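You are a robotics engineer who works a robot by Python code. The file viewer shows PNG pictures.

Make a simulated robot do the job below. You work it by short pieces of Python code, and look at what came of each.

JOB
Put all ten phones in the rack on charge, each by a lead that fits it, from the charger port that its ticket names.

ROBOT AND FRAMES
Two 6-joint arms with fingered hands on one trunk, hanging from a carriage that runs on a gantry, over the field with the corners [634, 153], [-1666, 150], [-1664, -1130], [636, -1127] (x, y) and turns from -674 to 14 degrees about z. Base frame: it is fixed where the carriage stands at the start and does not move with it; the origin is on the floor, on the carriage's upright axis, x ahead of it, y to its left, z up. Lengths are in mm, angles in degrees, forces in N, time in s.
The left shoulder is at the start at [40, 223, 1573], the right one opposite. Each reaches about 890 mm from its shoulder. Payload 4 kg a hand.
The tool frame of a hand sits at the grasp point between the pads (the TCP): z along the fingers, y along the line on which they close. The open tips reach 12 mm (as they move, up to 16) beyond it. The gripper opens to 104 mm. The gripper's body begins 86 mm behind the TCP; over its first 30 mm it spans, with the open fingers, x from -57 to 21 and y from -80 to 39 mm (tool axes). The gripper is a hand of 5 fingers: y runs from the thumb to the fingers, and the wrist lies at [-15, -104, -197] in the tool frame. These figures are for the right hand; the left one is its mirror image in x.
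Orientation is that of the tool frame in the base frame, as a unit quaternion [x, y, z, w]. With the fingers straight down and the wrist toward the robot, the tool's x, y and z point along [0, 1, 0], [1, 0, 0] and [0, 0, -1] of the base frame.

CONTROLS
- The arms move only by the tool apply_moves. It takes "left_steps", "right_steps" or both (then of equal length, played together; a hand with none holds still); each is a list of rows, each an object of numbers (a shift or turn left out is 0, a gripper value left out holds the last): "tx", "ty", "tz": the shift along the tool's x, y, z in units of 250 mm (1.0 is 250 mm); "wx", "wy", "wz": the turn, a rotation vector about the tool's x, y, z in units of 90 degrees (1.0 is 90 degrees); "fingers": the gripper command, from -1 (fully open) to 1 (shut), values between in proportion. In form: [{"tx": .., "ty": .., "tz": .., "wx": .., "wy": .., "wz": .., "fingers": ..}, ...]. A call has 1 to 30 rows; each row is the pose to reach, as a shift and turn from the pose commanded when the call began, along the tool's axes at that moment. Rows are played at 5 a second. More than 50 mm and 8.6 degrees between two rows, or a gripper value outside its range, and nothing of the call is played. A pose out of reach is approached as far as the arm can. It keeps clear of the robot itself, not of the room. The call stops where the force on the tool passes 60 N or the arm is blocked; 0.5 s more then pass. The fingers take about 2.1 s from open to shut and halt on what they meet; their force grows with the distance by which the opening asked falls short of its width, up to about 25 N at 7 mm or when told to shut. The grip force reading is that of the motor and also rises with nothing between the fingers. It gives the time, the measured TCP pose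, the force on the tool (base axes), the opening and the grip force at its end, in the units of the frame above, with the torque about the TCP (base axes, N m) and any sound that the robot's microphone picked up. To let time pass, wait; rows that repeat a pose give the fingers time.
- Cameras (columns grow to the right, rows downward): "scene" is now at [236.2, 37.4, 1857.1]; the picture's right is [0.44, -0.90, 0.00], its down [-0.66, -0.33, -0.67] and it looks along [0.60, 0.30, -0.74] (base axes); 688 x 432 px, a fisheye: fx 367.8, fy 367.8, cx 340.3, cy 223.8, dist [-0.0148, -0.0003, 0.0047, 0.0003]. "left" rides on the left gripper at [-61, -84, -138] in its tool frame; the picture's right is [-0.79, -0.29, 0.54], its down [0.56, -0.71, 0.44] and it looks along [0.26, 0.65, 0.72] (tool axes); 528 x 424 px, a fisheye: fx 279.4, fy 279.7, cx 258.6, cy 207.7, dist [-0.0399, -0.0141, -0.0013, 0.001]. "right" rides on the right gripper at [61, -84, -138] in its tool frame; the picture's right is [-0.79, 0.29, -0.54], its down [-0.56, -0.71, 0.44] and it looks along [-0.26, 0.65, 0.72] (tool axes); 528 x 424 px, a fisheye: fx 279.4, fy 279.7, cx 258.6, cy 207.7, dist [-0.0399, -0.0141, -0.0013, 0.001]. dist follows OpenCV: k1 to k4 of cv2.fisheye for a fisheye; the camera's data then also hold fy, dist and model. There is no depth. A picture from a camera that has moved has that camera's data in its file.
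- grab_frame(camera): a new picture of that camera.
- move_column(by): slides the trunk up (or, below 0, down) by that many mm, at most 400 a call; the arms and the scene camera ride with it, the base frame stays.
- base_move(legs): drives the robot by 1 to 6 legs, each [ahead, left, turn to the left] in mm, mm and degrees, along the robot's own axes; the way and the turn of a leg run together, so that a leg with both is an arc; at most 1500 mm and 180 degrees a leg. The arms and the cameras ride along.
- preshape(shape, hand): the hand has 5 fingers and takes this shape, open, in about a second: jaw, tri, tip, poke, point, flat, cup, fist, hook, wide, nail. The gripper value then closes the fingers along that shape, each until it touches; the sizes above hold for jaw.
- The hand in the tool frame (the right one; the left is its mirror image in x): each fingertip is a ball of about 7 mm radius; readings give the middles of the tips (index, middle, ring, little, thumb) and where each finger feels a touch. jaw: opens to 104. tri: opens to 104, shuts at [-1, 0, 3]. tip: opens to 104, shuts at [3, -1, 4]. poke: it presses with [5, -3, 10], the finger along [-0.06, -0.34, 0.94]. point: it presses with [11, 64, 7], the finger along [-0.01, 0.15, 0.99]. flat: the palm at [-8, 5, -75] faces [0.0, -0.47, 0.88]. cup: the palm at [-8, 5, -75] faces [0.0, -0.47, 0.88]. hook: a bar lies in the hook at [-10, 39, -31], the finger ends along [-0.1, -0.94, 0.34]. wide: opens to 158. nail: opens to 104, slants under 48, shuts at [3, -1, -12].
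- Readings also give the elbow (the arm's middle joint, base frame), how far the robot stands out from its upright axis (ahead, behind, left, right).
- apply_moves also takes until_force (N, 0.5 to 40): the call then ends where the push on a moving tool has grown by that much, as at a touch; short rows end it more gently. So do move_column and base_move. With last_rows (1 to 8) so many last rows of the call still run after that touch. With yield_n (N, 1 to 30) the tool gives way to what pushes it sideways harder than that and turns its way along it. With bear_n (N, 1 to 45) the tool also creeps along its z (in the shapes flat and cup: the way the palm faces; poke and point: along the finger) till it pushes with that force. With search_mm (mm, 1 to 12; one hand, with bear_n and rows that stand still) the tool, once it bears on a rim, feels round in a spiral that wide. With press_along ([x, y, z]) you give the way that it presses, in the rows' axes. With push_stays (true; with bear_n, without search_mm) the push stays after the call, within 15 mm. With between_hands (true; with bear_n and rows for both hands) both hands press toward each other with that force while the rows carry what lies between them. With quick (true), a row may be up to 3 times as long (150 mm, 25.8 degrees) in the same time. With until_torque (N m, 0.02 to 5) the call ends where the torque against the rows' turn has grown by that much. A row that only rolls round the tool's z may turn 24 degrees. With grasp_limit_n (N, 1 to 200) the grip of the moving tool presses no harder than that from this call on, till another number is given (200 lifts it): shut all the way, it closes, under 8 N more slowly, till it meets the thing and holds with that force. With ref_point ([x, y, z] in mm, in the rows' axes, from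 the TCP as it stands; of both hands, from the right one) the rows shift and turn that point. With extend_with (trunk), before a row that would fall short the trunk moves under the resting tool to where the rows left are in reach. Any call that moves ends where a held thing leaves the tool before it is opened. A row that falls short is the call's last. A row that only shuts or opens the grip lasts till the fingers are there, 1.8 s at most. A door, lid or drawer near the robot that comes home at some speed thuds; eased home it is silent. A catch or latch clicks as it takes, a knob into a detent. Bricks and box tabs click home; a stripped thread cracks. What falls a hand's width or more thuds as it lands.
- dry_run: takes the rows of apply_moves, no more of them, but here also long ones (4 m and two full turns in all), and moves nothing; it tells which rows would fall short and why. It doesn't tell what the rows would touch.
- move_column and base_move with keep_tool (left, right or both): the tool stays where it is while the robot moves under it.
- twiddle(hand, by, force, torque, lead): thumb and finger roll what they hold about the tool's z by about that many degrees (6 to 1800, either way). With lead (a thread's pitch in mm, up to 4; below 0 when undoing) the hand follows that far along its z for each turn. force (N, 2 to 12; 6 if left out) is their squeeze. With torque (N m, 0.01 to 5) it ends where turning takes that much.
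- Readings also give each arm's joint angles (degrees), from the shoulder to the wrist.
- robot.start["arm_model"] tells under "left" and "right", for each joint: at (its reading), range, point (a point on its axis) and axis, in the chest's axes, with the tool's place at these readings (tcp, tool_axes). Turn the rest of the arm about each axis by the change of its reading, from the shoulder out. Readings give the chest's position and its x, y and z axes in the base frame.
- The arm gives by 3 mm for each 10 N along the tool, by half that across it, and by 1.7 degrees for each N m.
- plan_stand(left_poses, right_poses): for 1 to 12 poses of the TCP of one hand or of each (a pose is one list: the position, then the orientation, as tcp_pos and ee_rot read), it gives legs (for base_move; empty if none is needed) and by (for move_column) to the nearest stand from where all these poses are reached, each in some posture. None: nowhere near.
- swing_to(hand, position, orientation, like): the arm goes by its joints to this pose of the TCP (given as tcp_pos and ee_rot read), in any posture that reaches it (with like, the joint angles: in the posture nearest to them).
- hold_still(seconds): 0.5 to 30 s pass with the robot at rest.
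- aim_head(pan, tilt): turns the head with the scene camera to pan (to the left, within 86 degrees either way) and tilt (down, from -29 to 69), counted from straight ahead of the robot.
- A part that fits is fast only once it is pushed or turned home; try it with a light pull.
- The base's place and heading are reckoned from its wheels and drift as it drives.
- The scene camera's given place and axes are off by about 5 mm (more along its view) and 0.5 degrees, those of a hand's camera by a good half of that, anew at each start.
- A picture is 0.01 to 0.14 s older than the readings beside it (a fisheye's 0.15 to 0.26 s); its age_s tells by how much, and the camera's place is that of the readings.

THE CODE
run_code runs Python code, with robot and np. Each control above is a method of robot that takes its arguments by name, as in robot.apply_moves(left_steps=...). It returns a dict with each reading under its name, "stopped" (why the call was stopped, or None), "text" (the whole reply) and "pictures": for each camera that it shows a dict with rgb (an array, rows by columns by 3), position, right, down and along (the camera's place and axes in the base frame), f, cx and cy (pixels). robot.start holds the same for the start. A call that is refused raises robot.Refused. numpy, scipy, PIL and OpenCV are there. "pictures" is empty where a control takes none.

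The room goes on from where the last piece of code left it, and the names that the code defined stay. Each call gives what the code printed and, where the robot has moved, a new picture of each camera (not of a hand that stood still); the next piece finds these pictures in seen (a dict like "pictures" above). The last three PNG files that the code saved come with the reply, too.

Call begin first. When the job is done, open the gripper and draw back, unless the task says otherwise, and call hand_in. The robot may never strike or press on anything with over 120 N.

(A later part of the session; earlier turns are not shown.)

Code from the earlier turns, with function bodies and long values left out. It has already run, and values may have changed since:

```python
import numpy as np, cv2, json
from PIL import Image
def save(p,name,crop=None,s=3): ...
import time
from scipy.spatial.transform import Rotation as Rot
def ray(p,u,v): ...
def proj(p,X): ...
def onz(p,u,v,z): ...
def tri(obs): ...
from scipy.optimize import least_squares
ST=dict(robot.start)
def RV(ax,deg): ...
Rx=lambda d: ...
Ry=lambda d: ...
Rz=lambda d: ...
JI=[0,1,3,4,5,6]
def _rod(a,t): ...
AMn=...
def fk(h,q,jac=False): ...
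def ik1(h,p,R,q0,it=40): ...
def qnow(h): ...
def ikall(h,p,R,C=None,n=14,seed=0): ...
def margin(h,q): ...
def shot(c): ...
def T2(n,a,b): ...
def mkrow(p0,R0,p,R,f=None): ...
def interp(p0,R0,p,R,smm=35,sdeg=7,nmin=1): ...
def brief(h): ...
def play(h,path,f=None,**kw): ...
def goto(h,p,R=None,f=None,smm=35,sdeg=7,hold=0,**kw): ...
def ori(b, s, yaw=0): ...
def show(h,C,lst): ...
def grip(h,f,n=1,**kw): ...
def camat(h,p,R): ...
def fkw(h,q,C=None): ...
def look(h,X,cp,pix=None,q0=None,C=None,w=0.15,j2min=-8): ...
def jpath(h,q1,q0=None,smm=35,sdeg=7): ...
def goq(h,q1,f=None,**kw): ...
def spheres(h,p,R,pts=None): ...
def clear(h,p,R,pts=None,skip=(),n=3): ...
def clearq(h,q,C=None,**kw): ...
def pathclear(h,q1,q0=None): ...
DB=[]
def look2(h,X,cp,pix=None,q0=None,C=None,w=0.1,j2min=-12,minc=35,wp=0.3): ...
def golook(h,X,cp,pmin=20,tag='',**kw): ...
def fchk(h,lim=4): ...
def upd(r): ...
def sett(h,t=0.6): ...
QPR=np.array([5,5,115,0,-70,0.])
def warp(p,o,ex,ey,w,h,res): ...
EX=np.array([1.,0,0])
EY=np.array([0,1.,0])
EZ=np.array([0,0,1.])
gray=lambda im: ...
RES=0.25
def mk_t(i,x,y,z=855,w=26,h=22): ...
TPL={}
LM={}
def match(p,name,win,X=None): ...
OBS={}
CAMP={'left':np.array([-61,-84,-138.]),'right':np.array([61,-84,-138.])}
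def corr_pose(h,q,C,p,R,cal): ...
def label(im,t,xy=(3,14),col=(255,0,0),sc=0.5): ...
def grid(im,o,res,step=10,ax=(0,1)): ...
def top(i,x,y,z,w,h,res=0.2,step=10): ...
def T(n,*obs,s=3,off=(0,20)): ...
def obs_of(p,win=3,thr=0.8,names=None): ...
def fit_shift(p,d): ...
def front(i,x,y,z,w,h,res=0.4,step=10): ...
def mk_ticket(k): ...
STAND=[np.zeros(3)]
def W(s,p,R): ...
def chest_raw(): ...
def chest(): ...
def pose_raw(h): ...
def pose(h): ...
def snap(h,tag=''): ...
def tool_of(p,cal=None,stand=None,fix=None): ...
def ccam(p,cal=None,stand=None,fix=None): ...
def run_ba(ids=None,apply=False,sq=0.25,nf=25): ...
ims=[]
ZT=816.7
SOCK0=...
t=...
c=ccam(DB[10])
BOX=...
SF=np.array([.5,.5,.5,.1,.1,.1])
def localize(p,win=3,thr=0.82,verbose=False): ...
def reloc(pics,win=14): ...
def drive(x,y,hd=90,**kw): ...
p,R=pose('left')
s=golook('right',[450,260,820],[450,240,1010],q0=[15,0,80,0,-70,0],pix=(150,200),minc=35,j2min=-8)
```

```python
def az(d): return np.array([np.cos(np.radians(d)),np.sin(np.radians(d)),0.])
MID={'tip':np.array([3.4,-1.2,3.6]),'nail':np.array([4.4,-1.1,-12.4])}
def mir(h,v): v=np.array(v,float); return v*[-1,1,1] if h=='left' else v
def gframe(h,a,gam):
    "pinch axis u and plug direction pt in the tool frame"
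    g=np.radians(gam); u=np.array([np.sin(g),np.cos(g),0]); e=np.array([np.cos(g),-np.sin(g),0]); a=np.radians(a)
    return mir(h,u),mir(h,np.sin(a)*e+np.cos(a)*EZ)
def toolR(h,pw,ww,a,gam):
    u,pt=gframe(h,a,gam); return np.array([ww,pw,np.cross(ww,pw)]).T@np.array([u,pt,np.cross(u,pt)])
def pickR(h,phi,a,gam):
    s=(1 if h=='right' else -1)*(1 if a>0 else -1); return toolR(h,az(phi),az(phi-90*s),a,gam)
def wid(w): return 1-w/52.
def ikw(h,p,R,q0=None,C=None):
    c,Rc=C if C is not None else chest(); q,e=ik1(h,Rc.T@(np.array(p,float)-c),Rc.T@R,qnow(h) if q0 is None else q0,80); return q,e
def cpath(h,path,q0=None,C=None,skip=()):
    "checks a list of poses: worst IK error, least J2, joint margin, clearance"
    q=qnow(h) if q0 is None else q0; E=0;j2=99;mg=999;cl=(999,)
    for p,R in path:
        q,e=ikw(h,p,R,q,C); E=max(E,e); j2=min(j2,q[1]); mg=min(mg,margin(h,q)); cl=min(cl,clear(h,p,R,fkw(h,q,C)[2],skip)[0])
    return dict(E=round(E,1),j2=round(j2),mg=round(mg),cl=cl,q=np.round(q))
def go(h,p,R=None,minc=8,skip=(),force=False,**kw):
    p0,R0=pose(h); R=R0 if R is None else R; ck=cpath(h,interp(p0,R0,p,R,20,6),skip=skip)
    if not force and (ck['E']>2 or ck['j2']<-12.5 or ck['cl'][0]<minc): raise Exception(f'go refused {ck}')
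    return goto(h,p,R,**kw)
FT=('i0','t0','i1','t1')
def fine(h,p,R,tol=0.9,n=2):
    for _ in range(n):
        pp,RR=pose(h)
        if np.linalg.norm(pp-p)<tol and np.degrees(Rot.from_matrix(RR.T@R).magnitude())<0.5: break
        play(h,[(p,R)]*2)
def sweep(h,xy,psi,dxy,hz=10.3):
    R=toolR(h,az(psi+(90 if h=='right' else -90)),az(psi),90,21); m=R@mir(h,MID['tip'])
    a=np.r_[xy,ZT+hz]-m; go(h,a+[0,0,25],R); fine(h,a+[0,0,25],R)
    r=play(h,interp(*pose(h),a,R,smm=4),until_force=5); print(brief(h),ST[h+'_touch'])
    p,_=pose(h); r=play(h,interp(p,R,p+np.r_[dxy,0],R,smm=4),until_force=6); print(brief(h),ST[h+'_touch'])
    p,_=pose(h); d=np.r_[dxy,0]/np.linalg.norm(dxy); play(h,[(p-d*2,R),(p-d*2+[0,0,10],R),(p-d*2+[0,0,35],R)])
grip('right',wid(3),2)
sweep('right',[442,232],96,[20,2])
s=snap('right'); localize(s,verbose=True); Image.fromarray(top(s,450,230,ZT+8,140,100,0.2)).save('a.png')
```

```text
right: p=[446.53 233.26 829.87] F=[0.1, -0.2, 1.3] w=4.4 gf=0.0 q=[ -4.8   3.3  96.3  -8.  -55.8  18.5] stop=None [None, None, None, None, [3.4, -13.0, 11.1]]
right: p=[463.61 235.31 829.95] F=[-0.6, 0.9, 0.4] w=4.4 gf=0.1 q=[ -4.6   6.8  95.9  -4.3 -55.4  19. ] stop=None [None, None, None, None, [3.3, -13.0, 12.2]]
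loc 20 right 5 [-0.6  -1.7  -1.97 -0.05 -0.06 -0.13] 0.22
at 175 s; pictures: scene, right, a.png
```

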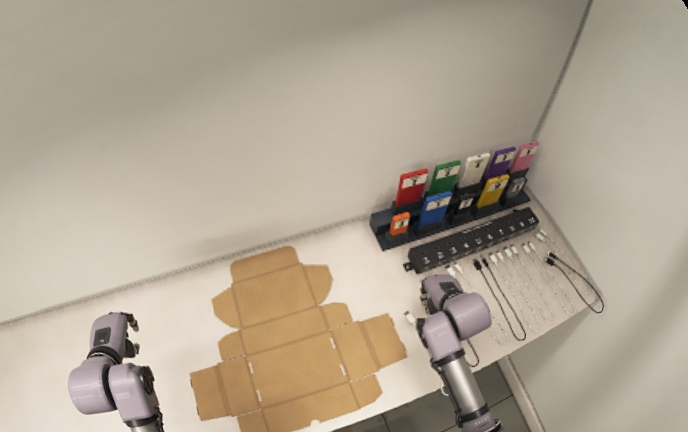

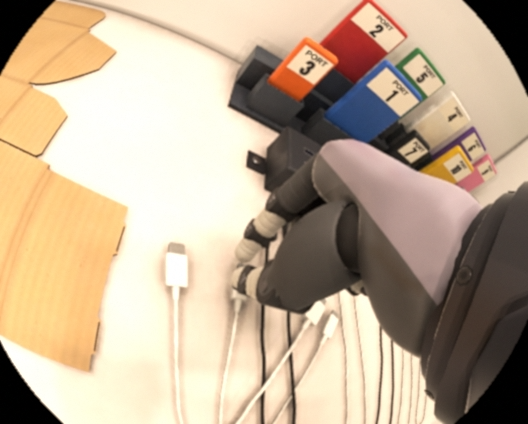

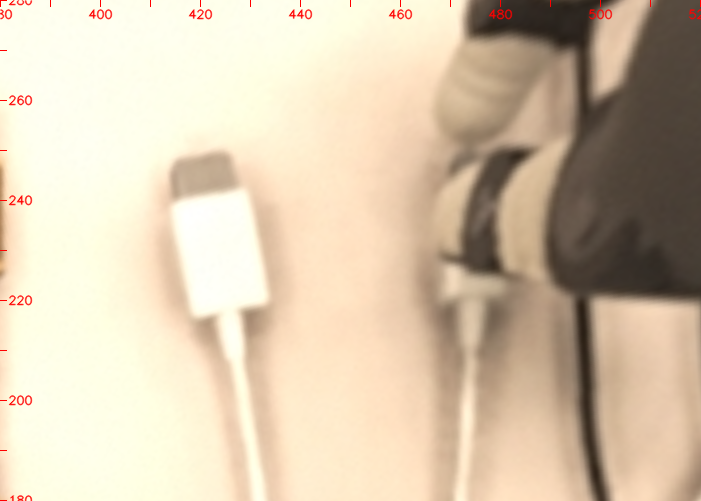

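```python
h='right'; upd(robot.preshape(shape='nail',hand=h)); grip(h,wid(28),2)
G=np.array([424.2,229,ZT+7.5]); Rp=pickR(h,100.5,65,11); Pp=G-Rp@MID['nail']
print(Pp,cpath(h,interp(*pose(h),Pp+[0,0,30],Rp,20,6)),clear(h,Pp,Rp,skip=FT))
go(h,Pp+[0,0,25],Rp,skip=FT); fine(h,Pp+[0,0,25],Rp); sett(h)
s=snap(h); print(localize(s,verbose=True),brief(h),ST['right_fingertips'])
save(s,'a.png',(150,160,350,360),4); Image.fromarray(top(s,424,230,ZT+8,100,80,0.15)).save('b.png')
```

```text
[424.23 230.16 811.05] {'E': np.float64(0.0), 'j2': -10, 'mg': 13, 'cl': (14, 'table', 'i0'), 'q': array([ -4., -10.,  89., -46., -66., 108.])} [(1, 'table', 'l'), (105, 'chg', 'i2'), (200, 'rack', 'i2')]
None right: p=[424.12 231.23 836.4 ] F=[0.5, 0.0, -0.8] w=28.1 gf=0.1 q=[ -3.7 -10.1  87.7 -46.6 -65.5 109.1] stop=None [[8.6, 20.5, -11.5], [-10.1, -4.1, -47.5], [-25.6, -7.6, -54.9], [-41.9, -9.6, -62.9], [0.3, -22.0, -12.7]]
at 183 s; pictures: scene, right, a.png, b.png
```

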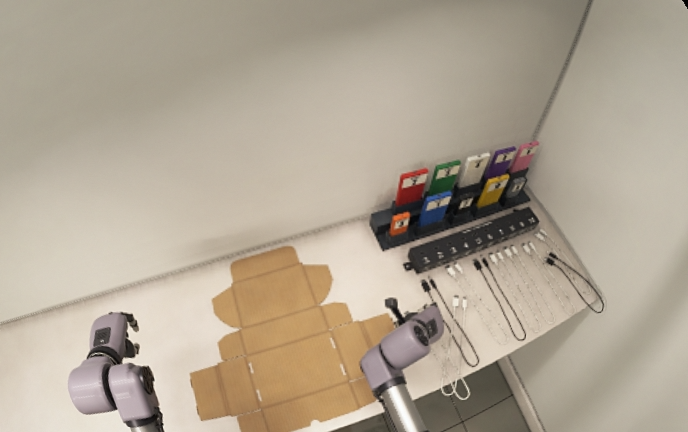

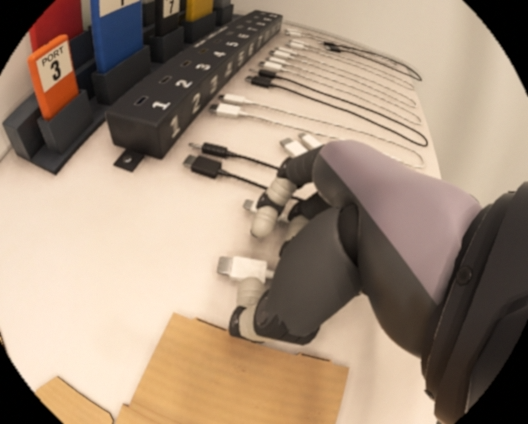

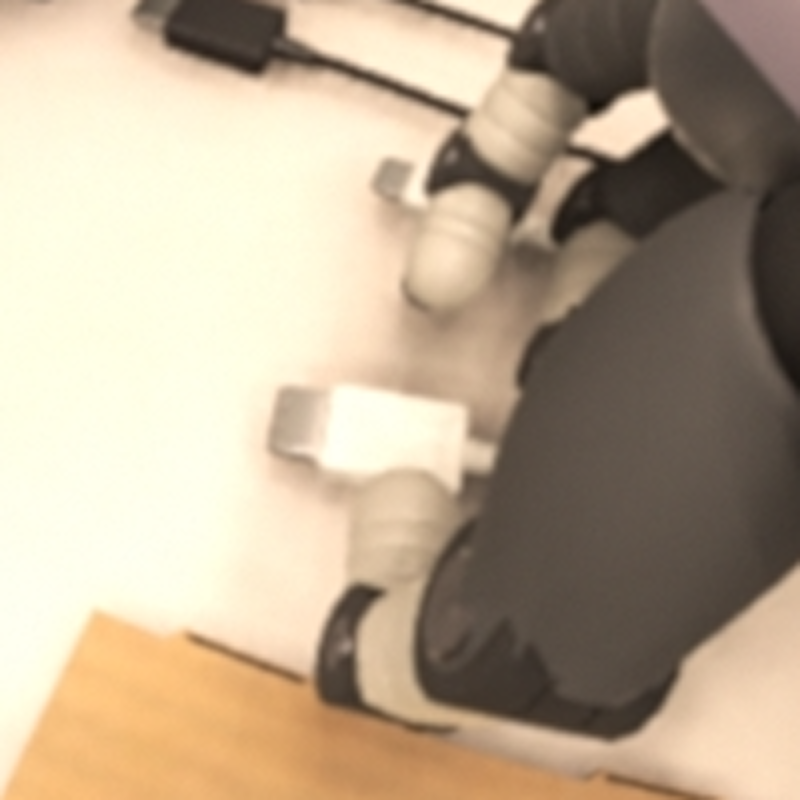

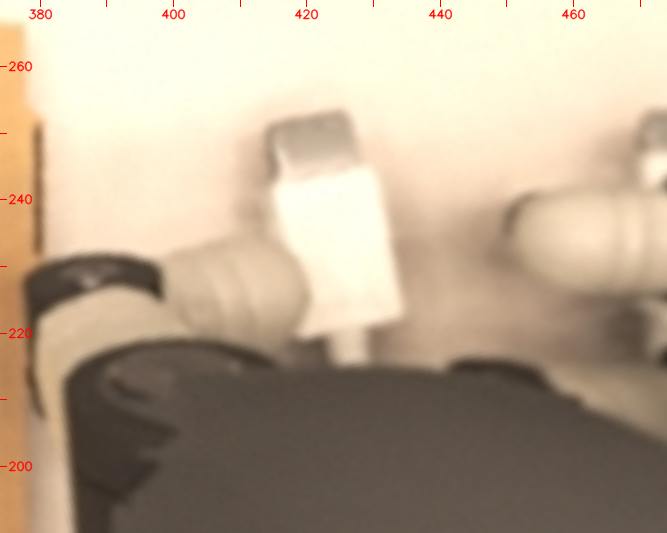

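```python
print(localize(s,7,0.8,verbose=True),OBS.get(s['id'],{}).keys())
p,R=pose(h); tgt=Pp+[0.5,2.5,0]
play(h,[(tgt+[0,0,14],Rp),(tgt+[0,0,8],Rp)]); p,R=pose(h)
r=play(h,interp(p,R,tgt+[0,0,-4],Rp,smm=1.5),until_force=2.0); print(brief(h),ST[h+'_touch'],ST['right_fingertips'])
s1=snap(h)
def dn(h): return [float(v) for v in pose(h)[1].T@[0,0,-1.]]
r=upd(robot.apply_moves(right_steps=[dict(fingers=1.0)]*8,grasp_limit_n=5,bear_n=3,press_along=dn(h))); print(r['text'])
s2=snap(h)
save(np.hstack([s1['rgb'][190:330,190:330],s2['rgb'][190:330,190:330]]),'a.png',None,5)
```

```text
loc 21 right 4 [-0.94 -2.27 -0.59  0.02  0.01 -0.09] 0.16
[-0.94 -2.27 -0.59  0.02  0.01 -0.09] dict_keys(['d1', 'p1', 'd2', 't3'])
STOPPED stopped in row 7 (right hand): the force on the tool changed by as much as was asked; the commanded pose now lies on the row's line, as far along as the tool got
right: p=[424.03 233.01 813.21] F=[0.4, -0.5, 1.5] w=28.3 gf=0.1 q=[ -3.   -9.2  82.6 -47.4 -62.6 112.7] stop=stopped in row 7 (right hand): the force on the tool changed by as much as was asked; the commanded pose now lies on the row's line, as far along as the tool got [[3.4, 16.2, -5.0], None, None, None, None] [[8.6, 20.5, -11.5], [-10.1, -4.1, -47.5], [-25.6, -7.6, -54.9], [-41.9, -9.6, -62.9], [0.3, -22.0, -12.7]]
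time_s: 187.8
left_tcp_pos: [-179.3, 312.5, 1009.3]
left_ee_rot: [0.002, 0.992, 0.116, -0.04]
left_contact_force: [0.3, -0.1, 0.8]
left_mean force: [0.0, -0.08, 0.12]
left_moment: [0.0, 0.01, -0.01]
left_grip_width: 25.3
left_grip_force: 0.0
left_shape: tip
left_fingertips: [[-6.9, 17.4, 3.1], [10.8, -3.6, -46.7], [26.3, -6.6, -55.7], [42.1, -10.5, -62.8], [0.4, -20.1, 2.8]]
left_joint angles: [5.2, 5.6, 0.0, 114.8, 0.7, -69.7, 0.4]
left_elbow: [-130.0, -117.9, 1042.3]
right_tcp_pos: [423.7, 236.6, 814.6]
right_ee_rot: [0.692, 0.688, 0.124, -0.181]
right_contact_force: [-0.1, -0.2, 3.7]
right_mean force: [-0.72, -0.13, 3.01]
right_moment: [-0.02, 0.05, -0.02]
right_grip_width: 12.2
right_grip_force: 5.1
right_shape: nail
right_fingertips: [[6.6, 10.4, -12.0], [-10.6, -2.8, -57.3], [-27.4, -6.0, -63.5], [-42.3, -8.1, -69.2], [0.1, -16.6, -13.9]]
right_touch: [[4.6, 6.3, -10.7], -, -, -, [-1.1, -10.2, -9.2]]
right_joint angles: [-3.1, -9.2, 0.0, 82.6, -47.4, -62.1, 112.8]
right_elbow: [295.4, -169.0, 1041.4]
right joints allow a turn about the tool's z of: [80.0, -70.0]
trunk travel left (down, up): [-556.0, 244.0]
robot x, y, heading: [125.7, -220.9, 89.7]
stands out: [569.0, 94.0, 363.0, 352.0]
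chest position: [127.7, -219.0, 1382.2]
chest axes: [[0.0029, 1.0, 0.0001], [-1.0, 0.0029, 0.0], [0.0, -0.0001, 1.0]]
head pan, tilt: [-19.9, 54.9]
at 188 s; pictures: scene, right, a.png
```

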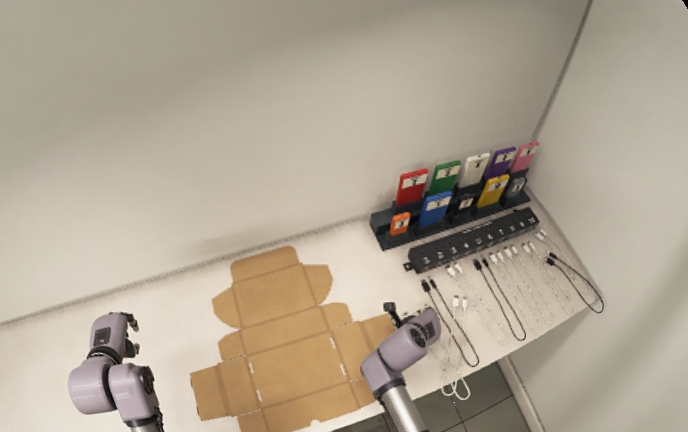

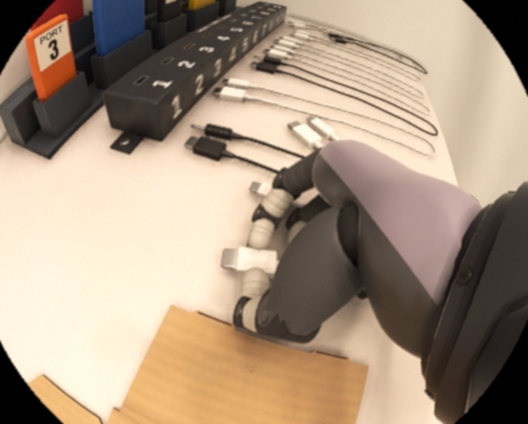

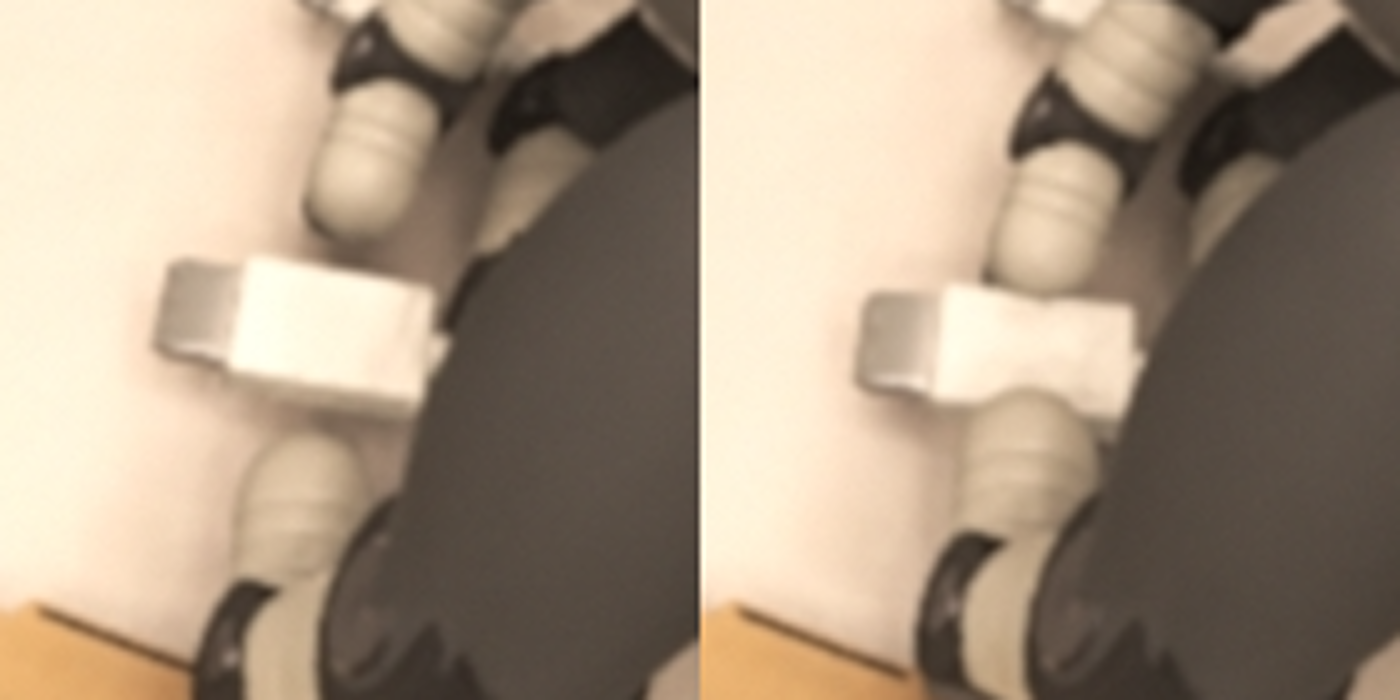

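```python
def tips(h): return np.array(ST[h+'_fingertips'])[[0,4]].tolist(),[ST[h+'_touch'][i] for i in(0,4)] if ST[h+'_touch'] else None
ims=[]
p,R=pose(h); play(h,[(p+[0,0,z],R) for z in(3,7,12,20,28)]); sett(h); print(brief(h),tips(h)); ims.append(snap(h)['rgb'])
for lim in(9,14):
    grip(h,1,4,grasp_limit_n=lim); print(brief(h),tips(h)); ims.append(snap(h)['rgb'])
save(np.hstack([i[200:320,200:320] for i in ims]),'a.png',None,4.5)
```

```text
right: p=[424.32 232.75 840.39] F=[-0.4, -0.6, -0.5] w=10.7 gf=3.1 q=[ -3.7 -10.1  88.4 -46.4 -65.7 108.5] stop=None ([[6.6, 10.4, -12.0], [0.8, -16.6, -12.6]], [[4.7, 4.7, -10.9], [1.5, -11.5, -11.1]])
right: p=[424.42 232.75 840.39] F=[-1.4, 0.1, 0.6] w=10.7 gf=4.0 q=[ -3.7 -10.1  88.4 -46.4 -65.7 108.5] stop=None ([[6.6, 10.4, -12.0], [1.0, -15.8, -11.9]], [[5.1, 4.9, -9.4], [1.6, -11.0, -11.6]])
right: p=[424.42 232.75 840.39] F=[0.4, -1.3, -0.3] w=10.4 gf=6.4 q=[ -3.7 -10.1  88.4 -46.4 -65.7 108.5] stop=None ([[6.6, 10.4, -12.0], [1.0, -15.8, -11.9]], [[3.8, 4.6, -10.2], [1.9, -9.7, -11.8]])
at 192 s; pictures: scene, right, a.png
```

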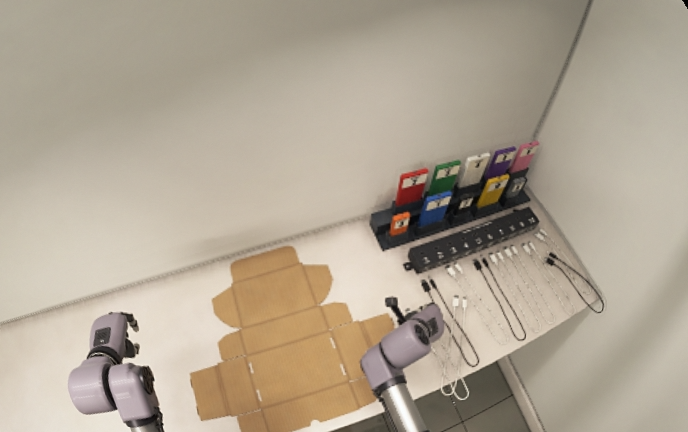

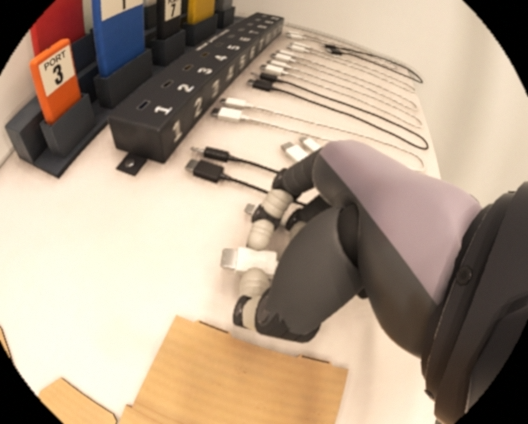

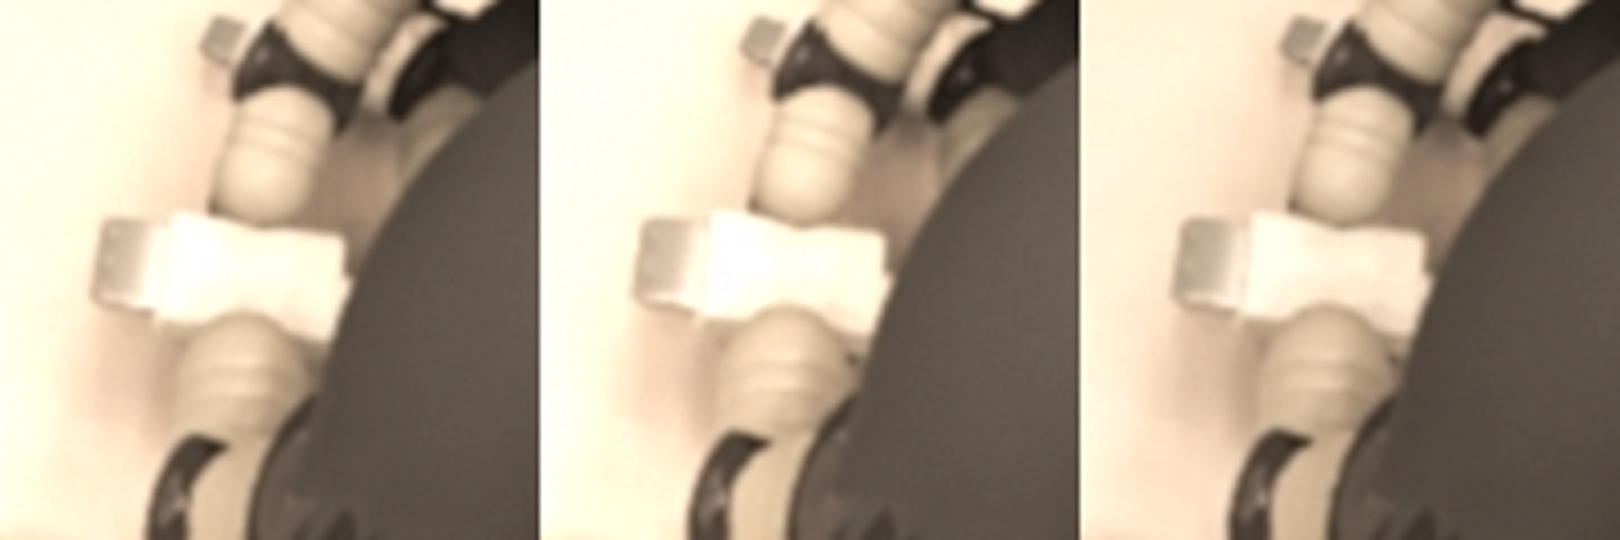

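```python
grip(h,1,8,grasp_limit_n=14); print(brief(h),tips(h))
def insR(h,a,gam,yaw=0):
    s=(1 if h=='right' else -1)*(1 if a>0 else -1); return toolR(h,-EZ,az(90+90*s+yaw),a,gam)
Ri=insR(h,65,11); Gi=LM['p1'][0]+[0,0,12]; Pi=Gi-Ri@MID['nail']; print(Pi,clear(h,Pi,Ri,skip=FT))
for X,Y,hd in[(128,-219,90),(300,-250,90),(400,-250,90),(450,-250,90),(450,-330,90)]:
    C=(np.array([X,Y,1382.]),Rz(hd)); q,e=ikw(h,Pi,Ri,[5,10,80,70,-50,-120],C); print(X,Y,np.round(q),round(e,1),clearq(h,q,C,skip=FT))
    look2('left',Gi,Gi+[-150,-20,50],q0=[20,-5,70,60,-60,-20],C=C,j2min=-10,minc=25,pix=(420,170))
```

```text
right: p=[424.42 232.75 840.39] F=[-0.5, -0.1, -0.3] w=10.4 gf=6.8 q=[ -3.7 -10.1  88.3 -46.4 -65.7 108.5] stop=None ([[6.6, 10.4, -12.0], [1.0, -15.8, -11.9]], [[4.4, 5.1, -10.0], [1.9, -9.3, -11.8]])
[518.12 385.03 869.6 ] [(6, 'chg', 't2'), (20, 'table', 'cam'), (65, 'rack', 'm')]
128 -219 [  18.   29.   54.  112.  -53. -163.] 0.0 [(6, 'chg', 't2'), (20, 'table', 'cam'), (65, 'rack', 'm')]
look left q [  46.  -10.    8.  158.  -38. -162.] tcp [172. 491. 924.] cam [170. 319. 942.] pix [583. 127.] [(41, 'back', 'i0')]
300 -250 [  15.   10.   71.   84.  -41. -147.] 0.0 [(6, 'chg', 't2'), (20, 'table', 'cam'), (65, 'rack', 'm')]
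look left q [  47.  -10.   12.  158.   -8. -158.] tcp [312. 463. 859.] cam [336. 315. 946.] pix [559. 125.] [(24, 'table', 't0')]
400 -250 [  14.   -2.   73.   70.  -38. -144.] 0.1 [(6, 'chg', 't2'), (20, 'table', 'cam'), (66, 'rack', 'm')]
look left q [  44.   -9.   32.   98.  -42. -152.] tcp [449. 478. 963.] cam [366. 330. 935.] pix [455.  92.] [(24, 'ph3', 'i0')]
450 -250 [  14.   -8.   72.   64.  -36. -144.] 0.2 [(6, 'chg', 't2'), (20, 'table', 'cam'), (66, 'rack', 'm')]
look left q [  47.   -5.   28.   98.  -41. -141.] tcp [440. 490. 946.] cam [368. 333. 938.] pix [468.  98.] [(24, 'ph3', 'i0')]
450 -330 [  35.   -5.   40.   84.  -32. -163.] 0.1 [(6, 'chg', 't2'), (20, 'table', 'cam'), (66, 'rack', 'm')]
look left q [ 50.  -7.  21.  88.  12. -96.] tcp [293. 448. 892.] cam [371. 305. 951.] pix [581.  84.] [(57, 'table', 't0')]
at 193 s; pictures: scene
```

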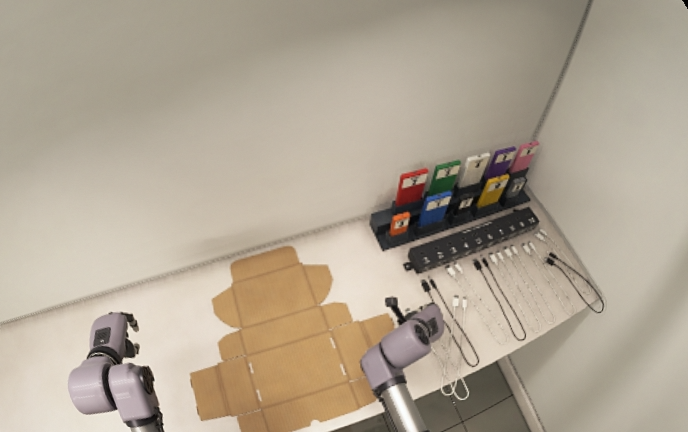

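```python
def other(h): return 'left' if h=='right' else 'right'
def armS(h,q=None,C=None): return spheres(h,*fkw(h,qnow(h) if q is None else q,C))
def sdist(S,O): return (np.linalg.norm(S[:,None,:3]-O[None,:,:3],axis=2)-S[:,None,3]-O[None,:,3]).min(1)
def watch(h,X,dirv,dist,O,C=None,minc=30,n=10,seed=0,show=3,j2min=-9,wd=120):
    X=np.array(X,float); dirv=np.array(dirv,float); dirv/=np.linalg.norm(dirv); rs=np.random.RandomState(seed)
    rg=AMn[h]['rg'][JI].copy(); rg[:,0]+=8; rg[:,1]-=8; rg[1,0]=j2min; rg[4,1]=-12; rg[2,0]=25
    los=np.array([b[0] for b in BOX.values()]); his=np.array([b[1] for b in BOX.values()]); out=[]
    for k in range(n):
        pix=np.array([(420,190),(370,80),(250,55),(400,320),(450,140)][k%5],float)
        if h=='right': pix[0]=517-pix[0]
        q0=np.array([rs.uniform(10,40),rs.uniform(-5,10),rs.uniform(50,100),rs.uniform(-30,90),rs.uniform(-90,-40),rs.uniform(-120,80)])
        def res(q):
            p,R,pts=fkw(h,q,C); cam=camat(h,p,R); S=spheres(h,p,R,pts); c=S[:,None,:3]; o=np.maximum(los[None]-c,c-his[None])
            d=np.linalg.norm(np.maximum(0,o),axis=2)+np.minimum(o.max(2),0)-S[:,3:4]; v=cam['position']-X; L=np.linalg.norm(v)
            return np.r_[(L-dist)*.6,(v/L-dirv)*wd,(proj(cam,X)-pix)*.6,(q-q0)*.03,3*np.maximum(0,minc-d.min(1)),3*np.maximum(0,minc+10-sdist(S,O))]
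        s=least_squares(res,q0,bounds=(rg[:,0],rg[:,1]),max_nfev=30); out.append((s.cost,s.x))
    out.sort(key=lambda a:a[0])
    for cst,q in out[:show]:
        p,R,pts=fkw(h,q,C); cam=camat(h,p,R); print(int(cst),np.round(q),'cam-X',np.round(cam['position']-X),'pix',np.round(proj(cam,X)),'tcp',np.round(p),clearq(h,q,C,n=1),int(sdist(armS(h,q,C),O).min()))
    return out[0][1]
t0=time.time()
for X,Y,hd in[(450,-250,90),(480,-200,90),(350,-200,70)]:
    C=(np.array([X,Y,1382.]),Rz(hd)); q,e=ikw(h,Pi,Ri,[5,10,80,70,-50,-120],C); print(X,Y,hd,np.round(q),round(e,1))
    watch('left',Gi,[-1,-.2,.45],130,armS(h,q,C),C)
print(time.time()-t0)
def carry(h,G,R,m,**kw):
    "moves the pinch point m (tool frame) to G while turning to R"
    p0,R0=pose(h); path=[(g-RR@m,RR) for g,RR in interp(p0+R0@m,R0,G,R,25,6)]
    ck=cpath(h,path,skip=FT)
    if ck['E']>2 or ck['j2']<-12.5 or ck['cl'][0]<kw.pop('minc',8): raise Exception(f'carry refused {ck}')
    return play(h,path,**kw)
m=MID['nail']
carry(h,[440,260,ZT+70],pickR(h,180,85,11),m); print(brief(h),tips(h)); a1=snap(h)
carry(h,[460,280,ZT+85],pickR(h,270,90,11),m); print(brief(h),tips(h)); a2=snap(h)
Image.fromarray(np.hstack([a1['rgb'],a2['rgb']])).save('a.png')
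```

```text
450 -250 90 [  14.   -8.   72.   64.  -36. -144.] 0.2
209 [  44.   -6.   33.   99.  -60. -164.] cam-X [-140.  -39.   60.] pix [460. 132.] tcp [497. 446. 987.] [(29, 'ph1', 'i0')] 49
900 [ 39.  -8.  39.  48. -26. -59.] cam-X [-152.  -56.   80.] pix [484. 123.] tcp [381. 464. 863.] [(28, 'rack', 'i0')] 95
1244 [  38.   -8.   42.   46. -102.   91.] cam-X [-174.   -9.   86.] pix [459. 175.] tcp [459. 246. 900.] [(28, 'table', 'i2')] 37
480 -200 90 [   5.  -14.   82.   57.  -37. -142.] 0.2
715 [ 26.  -5.  63.  66. -36. -87.] cam-X [-152.  -49.   72.] pix [482. 121.] tcp [409. 486. 906.] [(28, 'rack', 't0')] 91
725 [  45.   -2.   29.  100.  -80. -129.] cam-X [-147.  -50.   77.] pix [437. 317.] tcp [515. 413. 976.] [(28, 'ph3', 't1')] 38
900 [ 24.  -7.  63.  39. -34. -50.] cam-X [-153.  -56.   80.] pix [484. 123.] tcp [381. 464. 863.] [(28, 'rack', 'i0')] 95
350 -200 70 [  19.  -13.   63.   66.  -51. -154.] 0.0
191 [  17.    1.   77.   98.  -45. -149.] cam-X [-140.  -35.   55.] pix [462. 132.] tcp [497. 445. 988.] [(29, 'ph1', 'i0')] 48
901 [ 13.  -5.  74.  14. -24. -18.] cam-X [-153.  -56.   80.] pix [484. 123.] tcp [381. 464. 863.] [(28, 'rack', 'i0')] 95
1263 [ 14.  -7.  79.  12. -34. -48.] cam-X [-164.  -64.   80.] pix [398.  47.] tcp [381. 465. 885.] [(28, 'rack', 'i0')] 98
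5.601475238800049
right: p=[442.72 260.3  874.49] F=[-0.3, 0.0, -0.4] w=10.1 gf=6.9 q=[ -0.7   7.5 101.2   3.8 -63.5  14.6] stop=None ([[7.0, 8.8, -12.1], [1.0, -15.8, -11.9]], [[4.9, 4.9, -11.9], [1.3, -11.7, -11.0]])
right: p=[459.87 285.16 889.32] F=[0.1, -0.2, 0.6] w=10.0 gf=6.2 q=[ 22.6  21.6  76.7  57.1 -94.2 -79.5] stop=None ([[7.0, 8.8, -12.1], [1.0, -15.8, -11.9]], [[5.2, 4.7, -9.2], [1.0, -11.3, -10.9]])
at 200 s; pictures: scene, right, a.png
```

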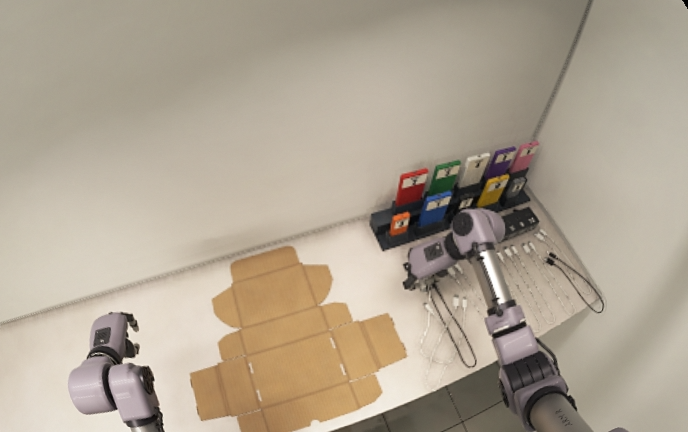

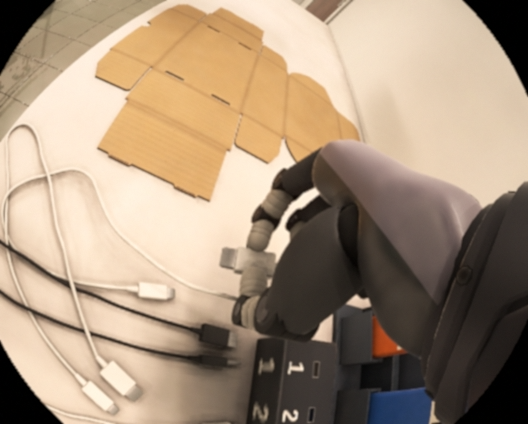

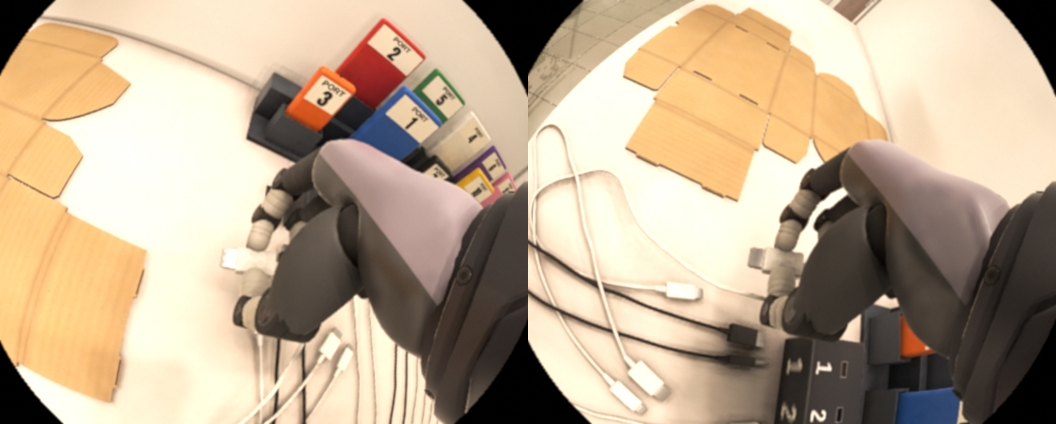

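```python
carry(h,Gi+[-25,-45,60],Ri,m); print(brief(h),tips(h))
drive(430,-245,90,keep_tool='right'); print(brief(h),tips(h))
upd(robot.aim_head(pan=-5,tilt=60))
upd(robot.preshape(shape='fist',hand='left')); print(ST['left_fingertips'])
sl=snap('left'); sr=snap('right'); reloc([sl,sr])
carry(h,Gi+[0,0,25],Ri,m); print(brief(h),tips(h))
ql=watch('left',Gi,[-1,-.35,.4],150,armS(h),n=15,show=5)
```

```text
right: p=[491.58 339.61 929.57] F=[-0.1, -0.8, -0.5] w=9.1 gf=6.2 q=[   0.9   35.3   86.7  107.   -40.3 -143.3] stop=None ([[7.0, 8.8, -12.1], [0.0, -16.0, -12.4]], [[4.2, 4.9, -10.0], [0.6, -11.2, -10.0]])
drive None [ 389.21 -239.7  1384.  ] 90.2
right: p=[492.45 340.1  930.49] F=[0.0, 0.5, -0.4] w=8.6 gf=6.7 q=[   2.3   -7.4   97.    52.5  -44.  -127.7] stop=None ([[7.0, 8.8, -12.1], [0.0, -16.0, -12.4]], [[2.4, 4.7, -7.8], [2.0, -12.6, -5.6]])
[[-6.4, -6.0, -53.2], [10.2, -7.8, -53.3], [26.8, -10.0, -60.0], [41.8, -12.4, -60.4], [-22.1, 21.2, -20.2]]
stand [-0.3  -0.96 -0.13] n [5] rms 0.33
right: p=[519.1  385.99 894.17] F=[-0.1, 0.6, 0.1] w=8.2 gf=6.4 q=[  11.1   -1.3   80.8   65.4  -39.7 -136.8] stop=None ([[6.3, 9.0, -11.9], [0.0, -16.0, -12.4]], [[3.2, 5.7, -6.7], [3.4, -11.5, -5.1]])
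291 [  38.   -9.   36.   95.  -29. -118.] cam-X [-158.  -65.   58.] pix [470. 131.] tcp [405. 472. 904.] [(29, 'ph3', 'i1')] 91
294 [  38.   -9.   36.   95.  -29. -118.] cam-X [-158.  -65.   58.] pix [470. 131.] tcp [405. 472. 904.] [(29, 'ph3', 'i1')] 91
759 [  35.   -8.   43.   90.  -36. -106.] cam-X [-171.  -81.   67.] pix [452. 180.] tcp [409. 450. 910.] [(28, 'ph3', 'i1')] 89
764 [ 38.  -9.  28.  74. -98.  92.] cam-X [-188.  -38.   40.] pix [466. 124.] tcp [468. 234. 940.] [(41, 'table', 'i3')] 41
834 [  38.   -9.   40.   81.  -36. -126.] cam-X [-189.  -63.   45.] pix [398.  76.] tcp [398. 467. 904.] [(29, 'ph3', 'i2')] 84
at 213 s; pictures: scene, right, left
```

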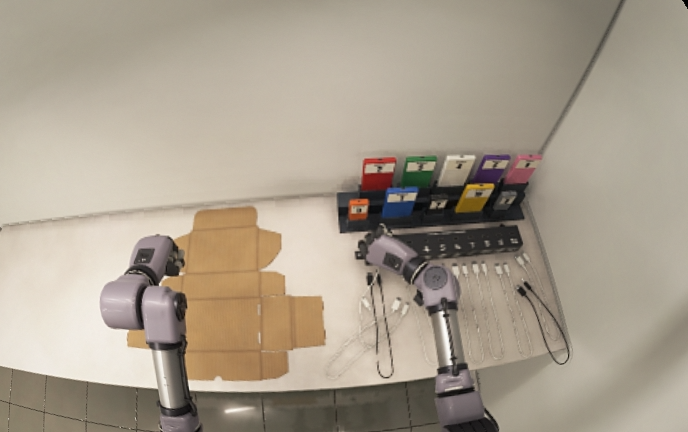

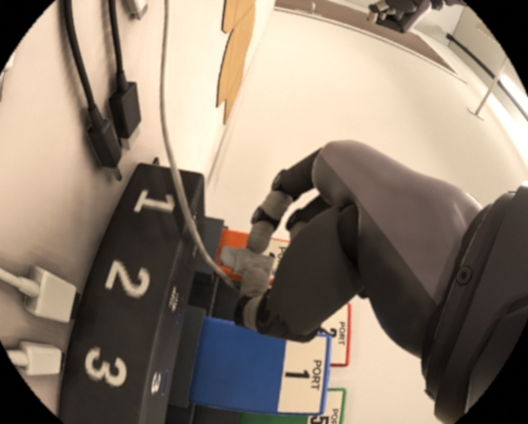

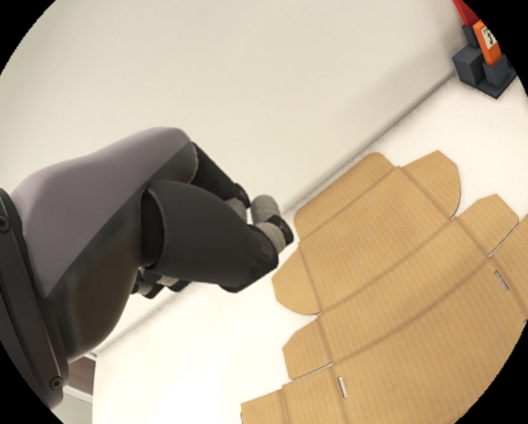

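```python
print(pathclear('left',ql)); goq('left',ql); sett('left'); print(brief('left')); print(brief(h),tips(h))
sl=snap('left'); sr=snap('right'); localize(sl,5,verbose=True); localize(sr,5,verbose=True)
def zoom(p,X,half=45,res=0.15,up=EZ):
    "upright view through the point X, square to the line of sight"
    c=ccam(p); d=np.array(X,float)-c['position']; d/=np.linalg.norm(d); ex=np.cross(d,up); ex/=np.linalg.norm(ex); ey=np.cross(ex,d)
    im=warp(c,X,ex,ey,2*half,2*half,res); n=im.shape[0]//2
    def f(Y):
        v=np.asarray(Y,float)-c['position']; v=c['position']+v*(((X-c['position'])@d)/(v@d))[...,None]-X
        return np.stack([n+v@ex/res,n-v@ey/res],-1)
    return np.ascontiguousarray(im),f
X=Gi+[0,0,18]
Image.fromarray(np.hstack([zoom(sl,X)[0],zoom(sr,X)[0]])).save('a.png')
```

```text
(29, 'ph3', 'i1')
left: p=[406.43 470.26 904.77] F=[0.3, 0.2, 0.0] w=0.0 gf=0.0 q=[  38.2   -9.2   37.6   93.1  -29.5 -116.8] stop=None
right: p=[519.2  386.09 894.17] F=[0.8, -0.8, 0.3] w=7.4 gf=6.3 q=[  11.1   -1.4   80.8   65.2  -39.7 -136.7] stop=None ([[6.3, 9.0, -11.9], [0.3, -16.6, -11.3]], [[2.7, 4.5, -7.3], [1.4, -12.3, -5.1]])
loc 31 left 4 [-0.57  0.49  0.73 -0.06 -0.16  0.28] 0.26
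at 218 s; pictures: scene, left, a.png
```

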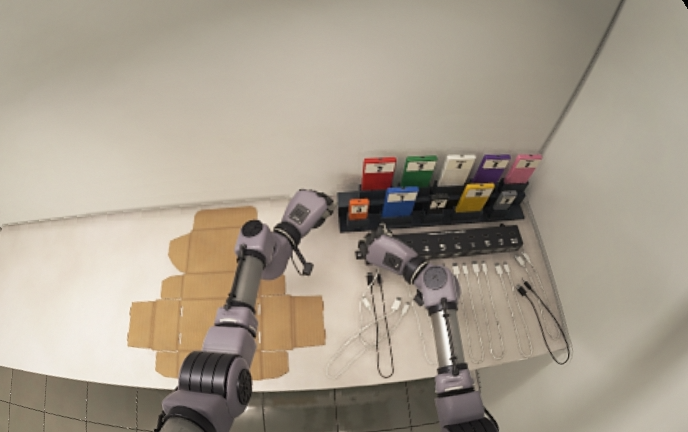

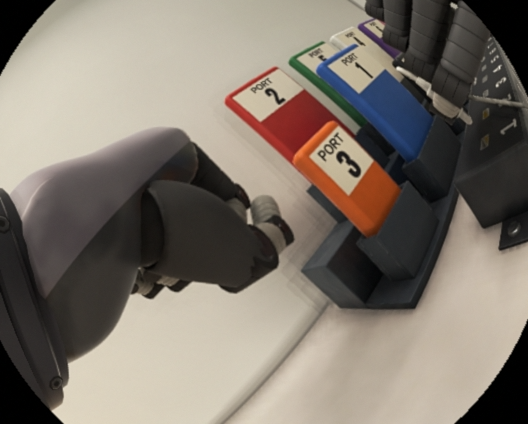

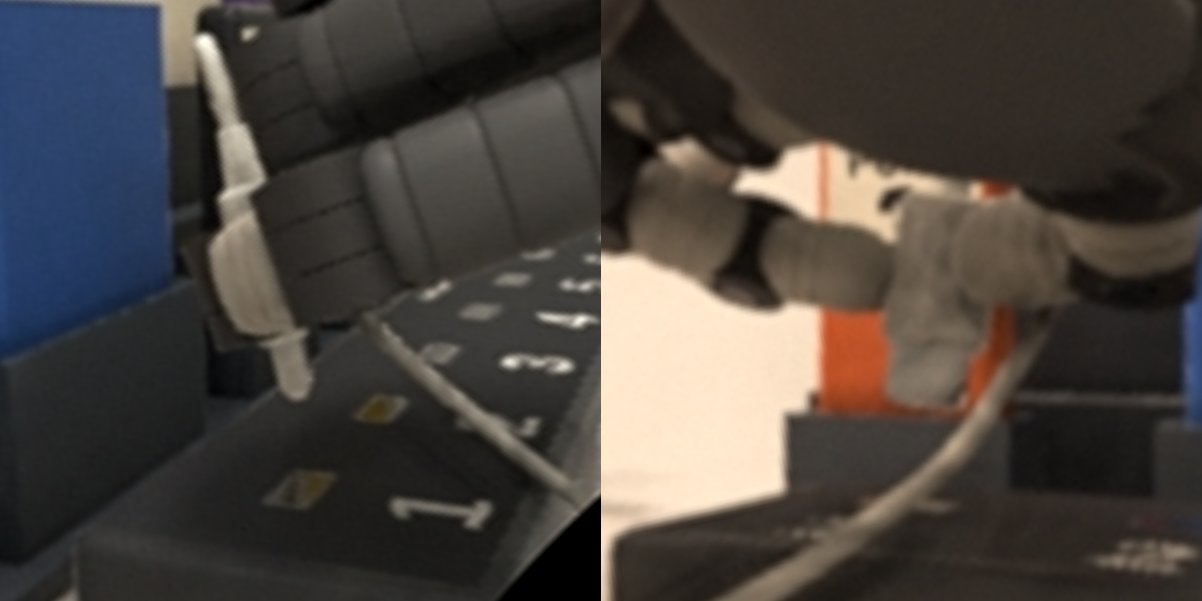

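```python
def zoom(p,X,half=45,res=0.15,up=EZ):
    X=np.array(X,float); c=ccam(p); d=X-c['position']; d/=np.linalg.norm(d); ex=np.cross(d,up); ex/=np.linalg.norm(ex); ey=np.cross(ex,d)
    im=warp(c,X,ex,ey,2*half,2*half,res); n=im.shape[0]//2
    def f(Y):
        v=np.asarray(Y,float)-c['position']; v=c['position']+v*(((X-c['position'])@d)/(v@d))[...,None]-X
        return np.stack([n+v@ex/res,n-v@ey/res],-1)
    def g(u,v): return (c,*proj(c,X+ex*(u-n)*res-ey*(v-n)*res))
    return np.ascontiguousarray(im),f,g
zl=zoom(sl,X); zr=zoom(sr,X)
tip_,e=tri([zl[2](296,393),zr[2](925-601,402)]); print(tip_,e)
# plug model: frame at the middle of the body's front face; x width, y thickness, z pointing
PLUG={'A':dict(body=(16,8,23.5),shell=(12,4.5,9.5)),'C':dict(body=(12,7,23.5),shell=(8.3,2.6,7)),'B':dict(body=(8,8,23.5),shell=(3.5,3.5,14))}
def boxedges(w,t,z0,z1):
    V=np.array([[x*w/2,y*t/2,z] for x in(-1,1) for y in(-1,1) for z in(z0,z1)]); E=[]
    for i in range(8):
        for b in(1,2,4):
            if not i&b:
                ns=[np.eye(3)[k]*(1 if i&bb else -1) for k,bb in enumerate((4,2,1)) if bb!=b]; E.append((V[i],V[i|b],ns))
    return E
def pedges(k):
    b=PLUG[k]['body'];s=PLUG[k]['shell']; return boxedges(b[0],b[1],-b[2],0)+boxedges(s[0],s[1],0,s[2])
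def drawplug(im,f,cpos,k,o,R,col=(0,255,0)):
    for a,b,ns in pedges(k):
        A=o+R@a;B=o+R@b
        if max((R@n)@(cpos-A) for n in ns)>0:
            cv2.line(im,tuple((f(A)*16).astype(int)),tuple((f(B)*16).astype(int)),col,1,cv2.LINE_AA,4)
    return im
RV0=np.diag([1.,-1,-1])
Rpl=Rx(-16)@Ry(3)@RV0; o=tip_-Rpl@[0,0,9.5]
Image.fromarray(np.hstack([drawplug(z[0].copy(),z[1],ccam(p)['position'],'A',o,Rpl) for z,p in((zl,sl),(zr,sr))])).save('a.png')
print(LM['p1'][0],pose(h))
```

```text
[521.39 373.74 873.26] [array([-0.2, -0.2]), array([-0.3, -0.2])]
[518.36 371.88 858.74] (array([519.2 , 386.09, 894.17]), array([[-0.19, -0.98,  0.  ],
       [-0.42,  0.08,  0.91],
       [-0.89,  0.17, -0.43]]))
at 218 s; pictures: a.png
```

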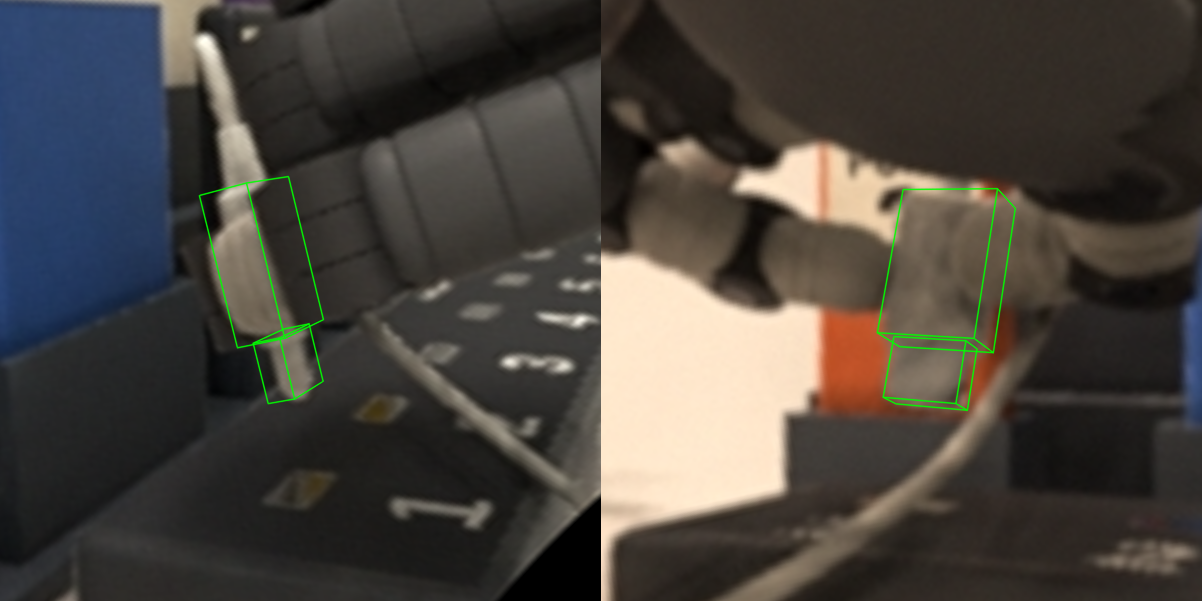

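```python
def overlay(pics,k,o,R,X=None,half=30,res=0.1,name='a.png',extra=None):
    X=o if X is None else X; ims=[]
    for p in pics:
        z=zoom(p,X,half,res); im=z[0]; im=(255*(im/255.)**0.7).astype(np.uint8); im=drawplug(im,z[1],ccam(p)['position'],k,o,R)
        if extra is not None:
            for Y in extra: cv2.drawMarker(im,tuple(np.round(z[1](Y)).astype(int)),(255,0,0),cv2.MARKER_CROSS,12)
        ims.append(im)
    Image.fromarray(np.hstack(ims)).save(name)
Rpl=Rz(22)@Rx(-14)@Ry(7)@RV0; o=tip_-Rpl@[0,0,9.5]
overlay([sl,sr],'A',o,Rpl)
p,R=pose(h); print(R.T@(o-p),R.T@Rpl)
for pitch in(0,6,10,14):
    Rt=Rx(-14+pitch)@RV0; Rn=Rt@Rpl.T@R; pn=LM['p1'][0]-Rn@R.T@(o-p); print(pitch,clear(h,pn,Rn,n=4),pn+Rn@CAMP[h])
```

```text
[14.06 -5.22 -3.87] [[-0.22  0.09  0.97]
 [-0.91 -0.39 -0.17]
 [ 0.36 -0.92  0.17]]
0 [(-3, 'chg', 'i0'), (22, 'table', 'cam'), (35, 'rack', 'i0'), (48, 'ph3', 'i0')] [530.77 209.9  861.57]
6 [(-1, 'chg', 'i0'), (5, 'table', 'cam'), (36, 'rack', 'i0'), (48, 'ph3', 'i0')] [530.77 210.49 844.62]
10 [(-5, 'table', 'cam'), (0, 'chg', 'i0'), (37, 'rack', 'i0'), (49, 'ph3', 'i0')] [530.77 211.86 833.4 ]
14 [(-16, 'table', 'cam'), (0, 'chg', 'i0'), (37, 'rack', 'i0'), (49, 'ph3', 'i0')] [530.77 214.02 822.3 ]
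at 218 s; pictures: a.png
```

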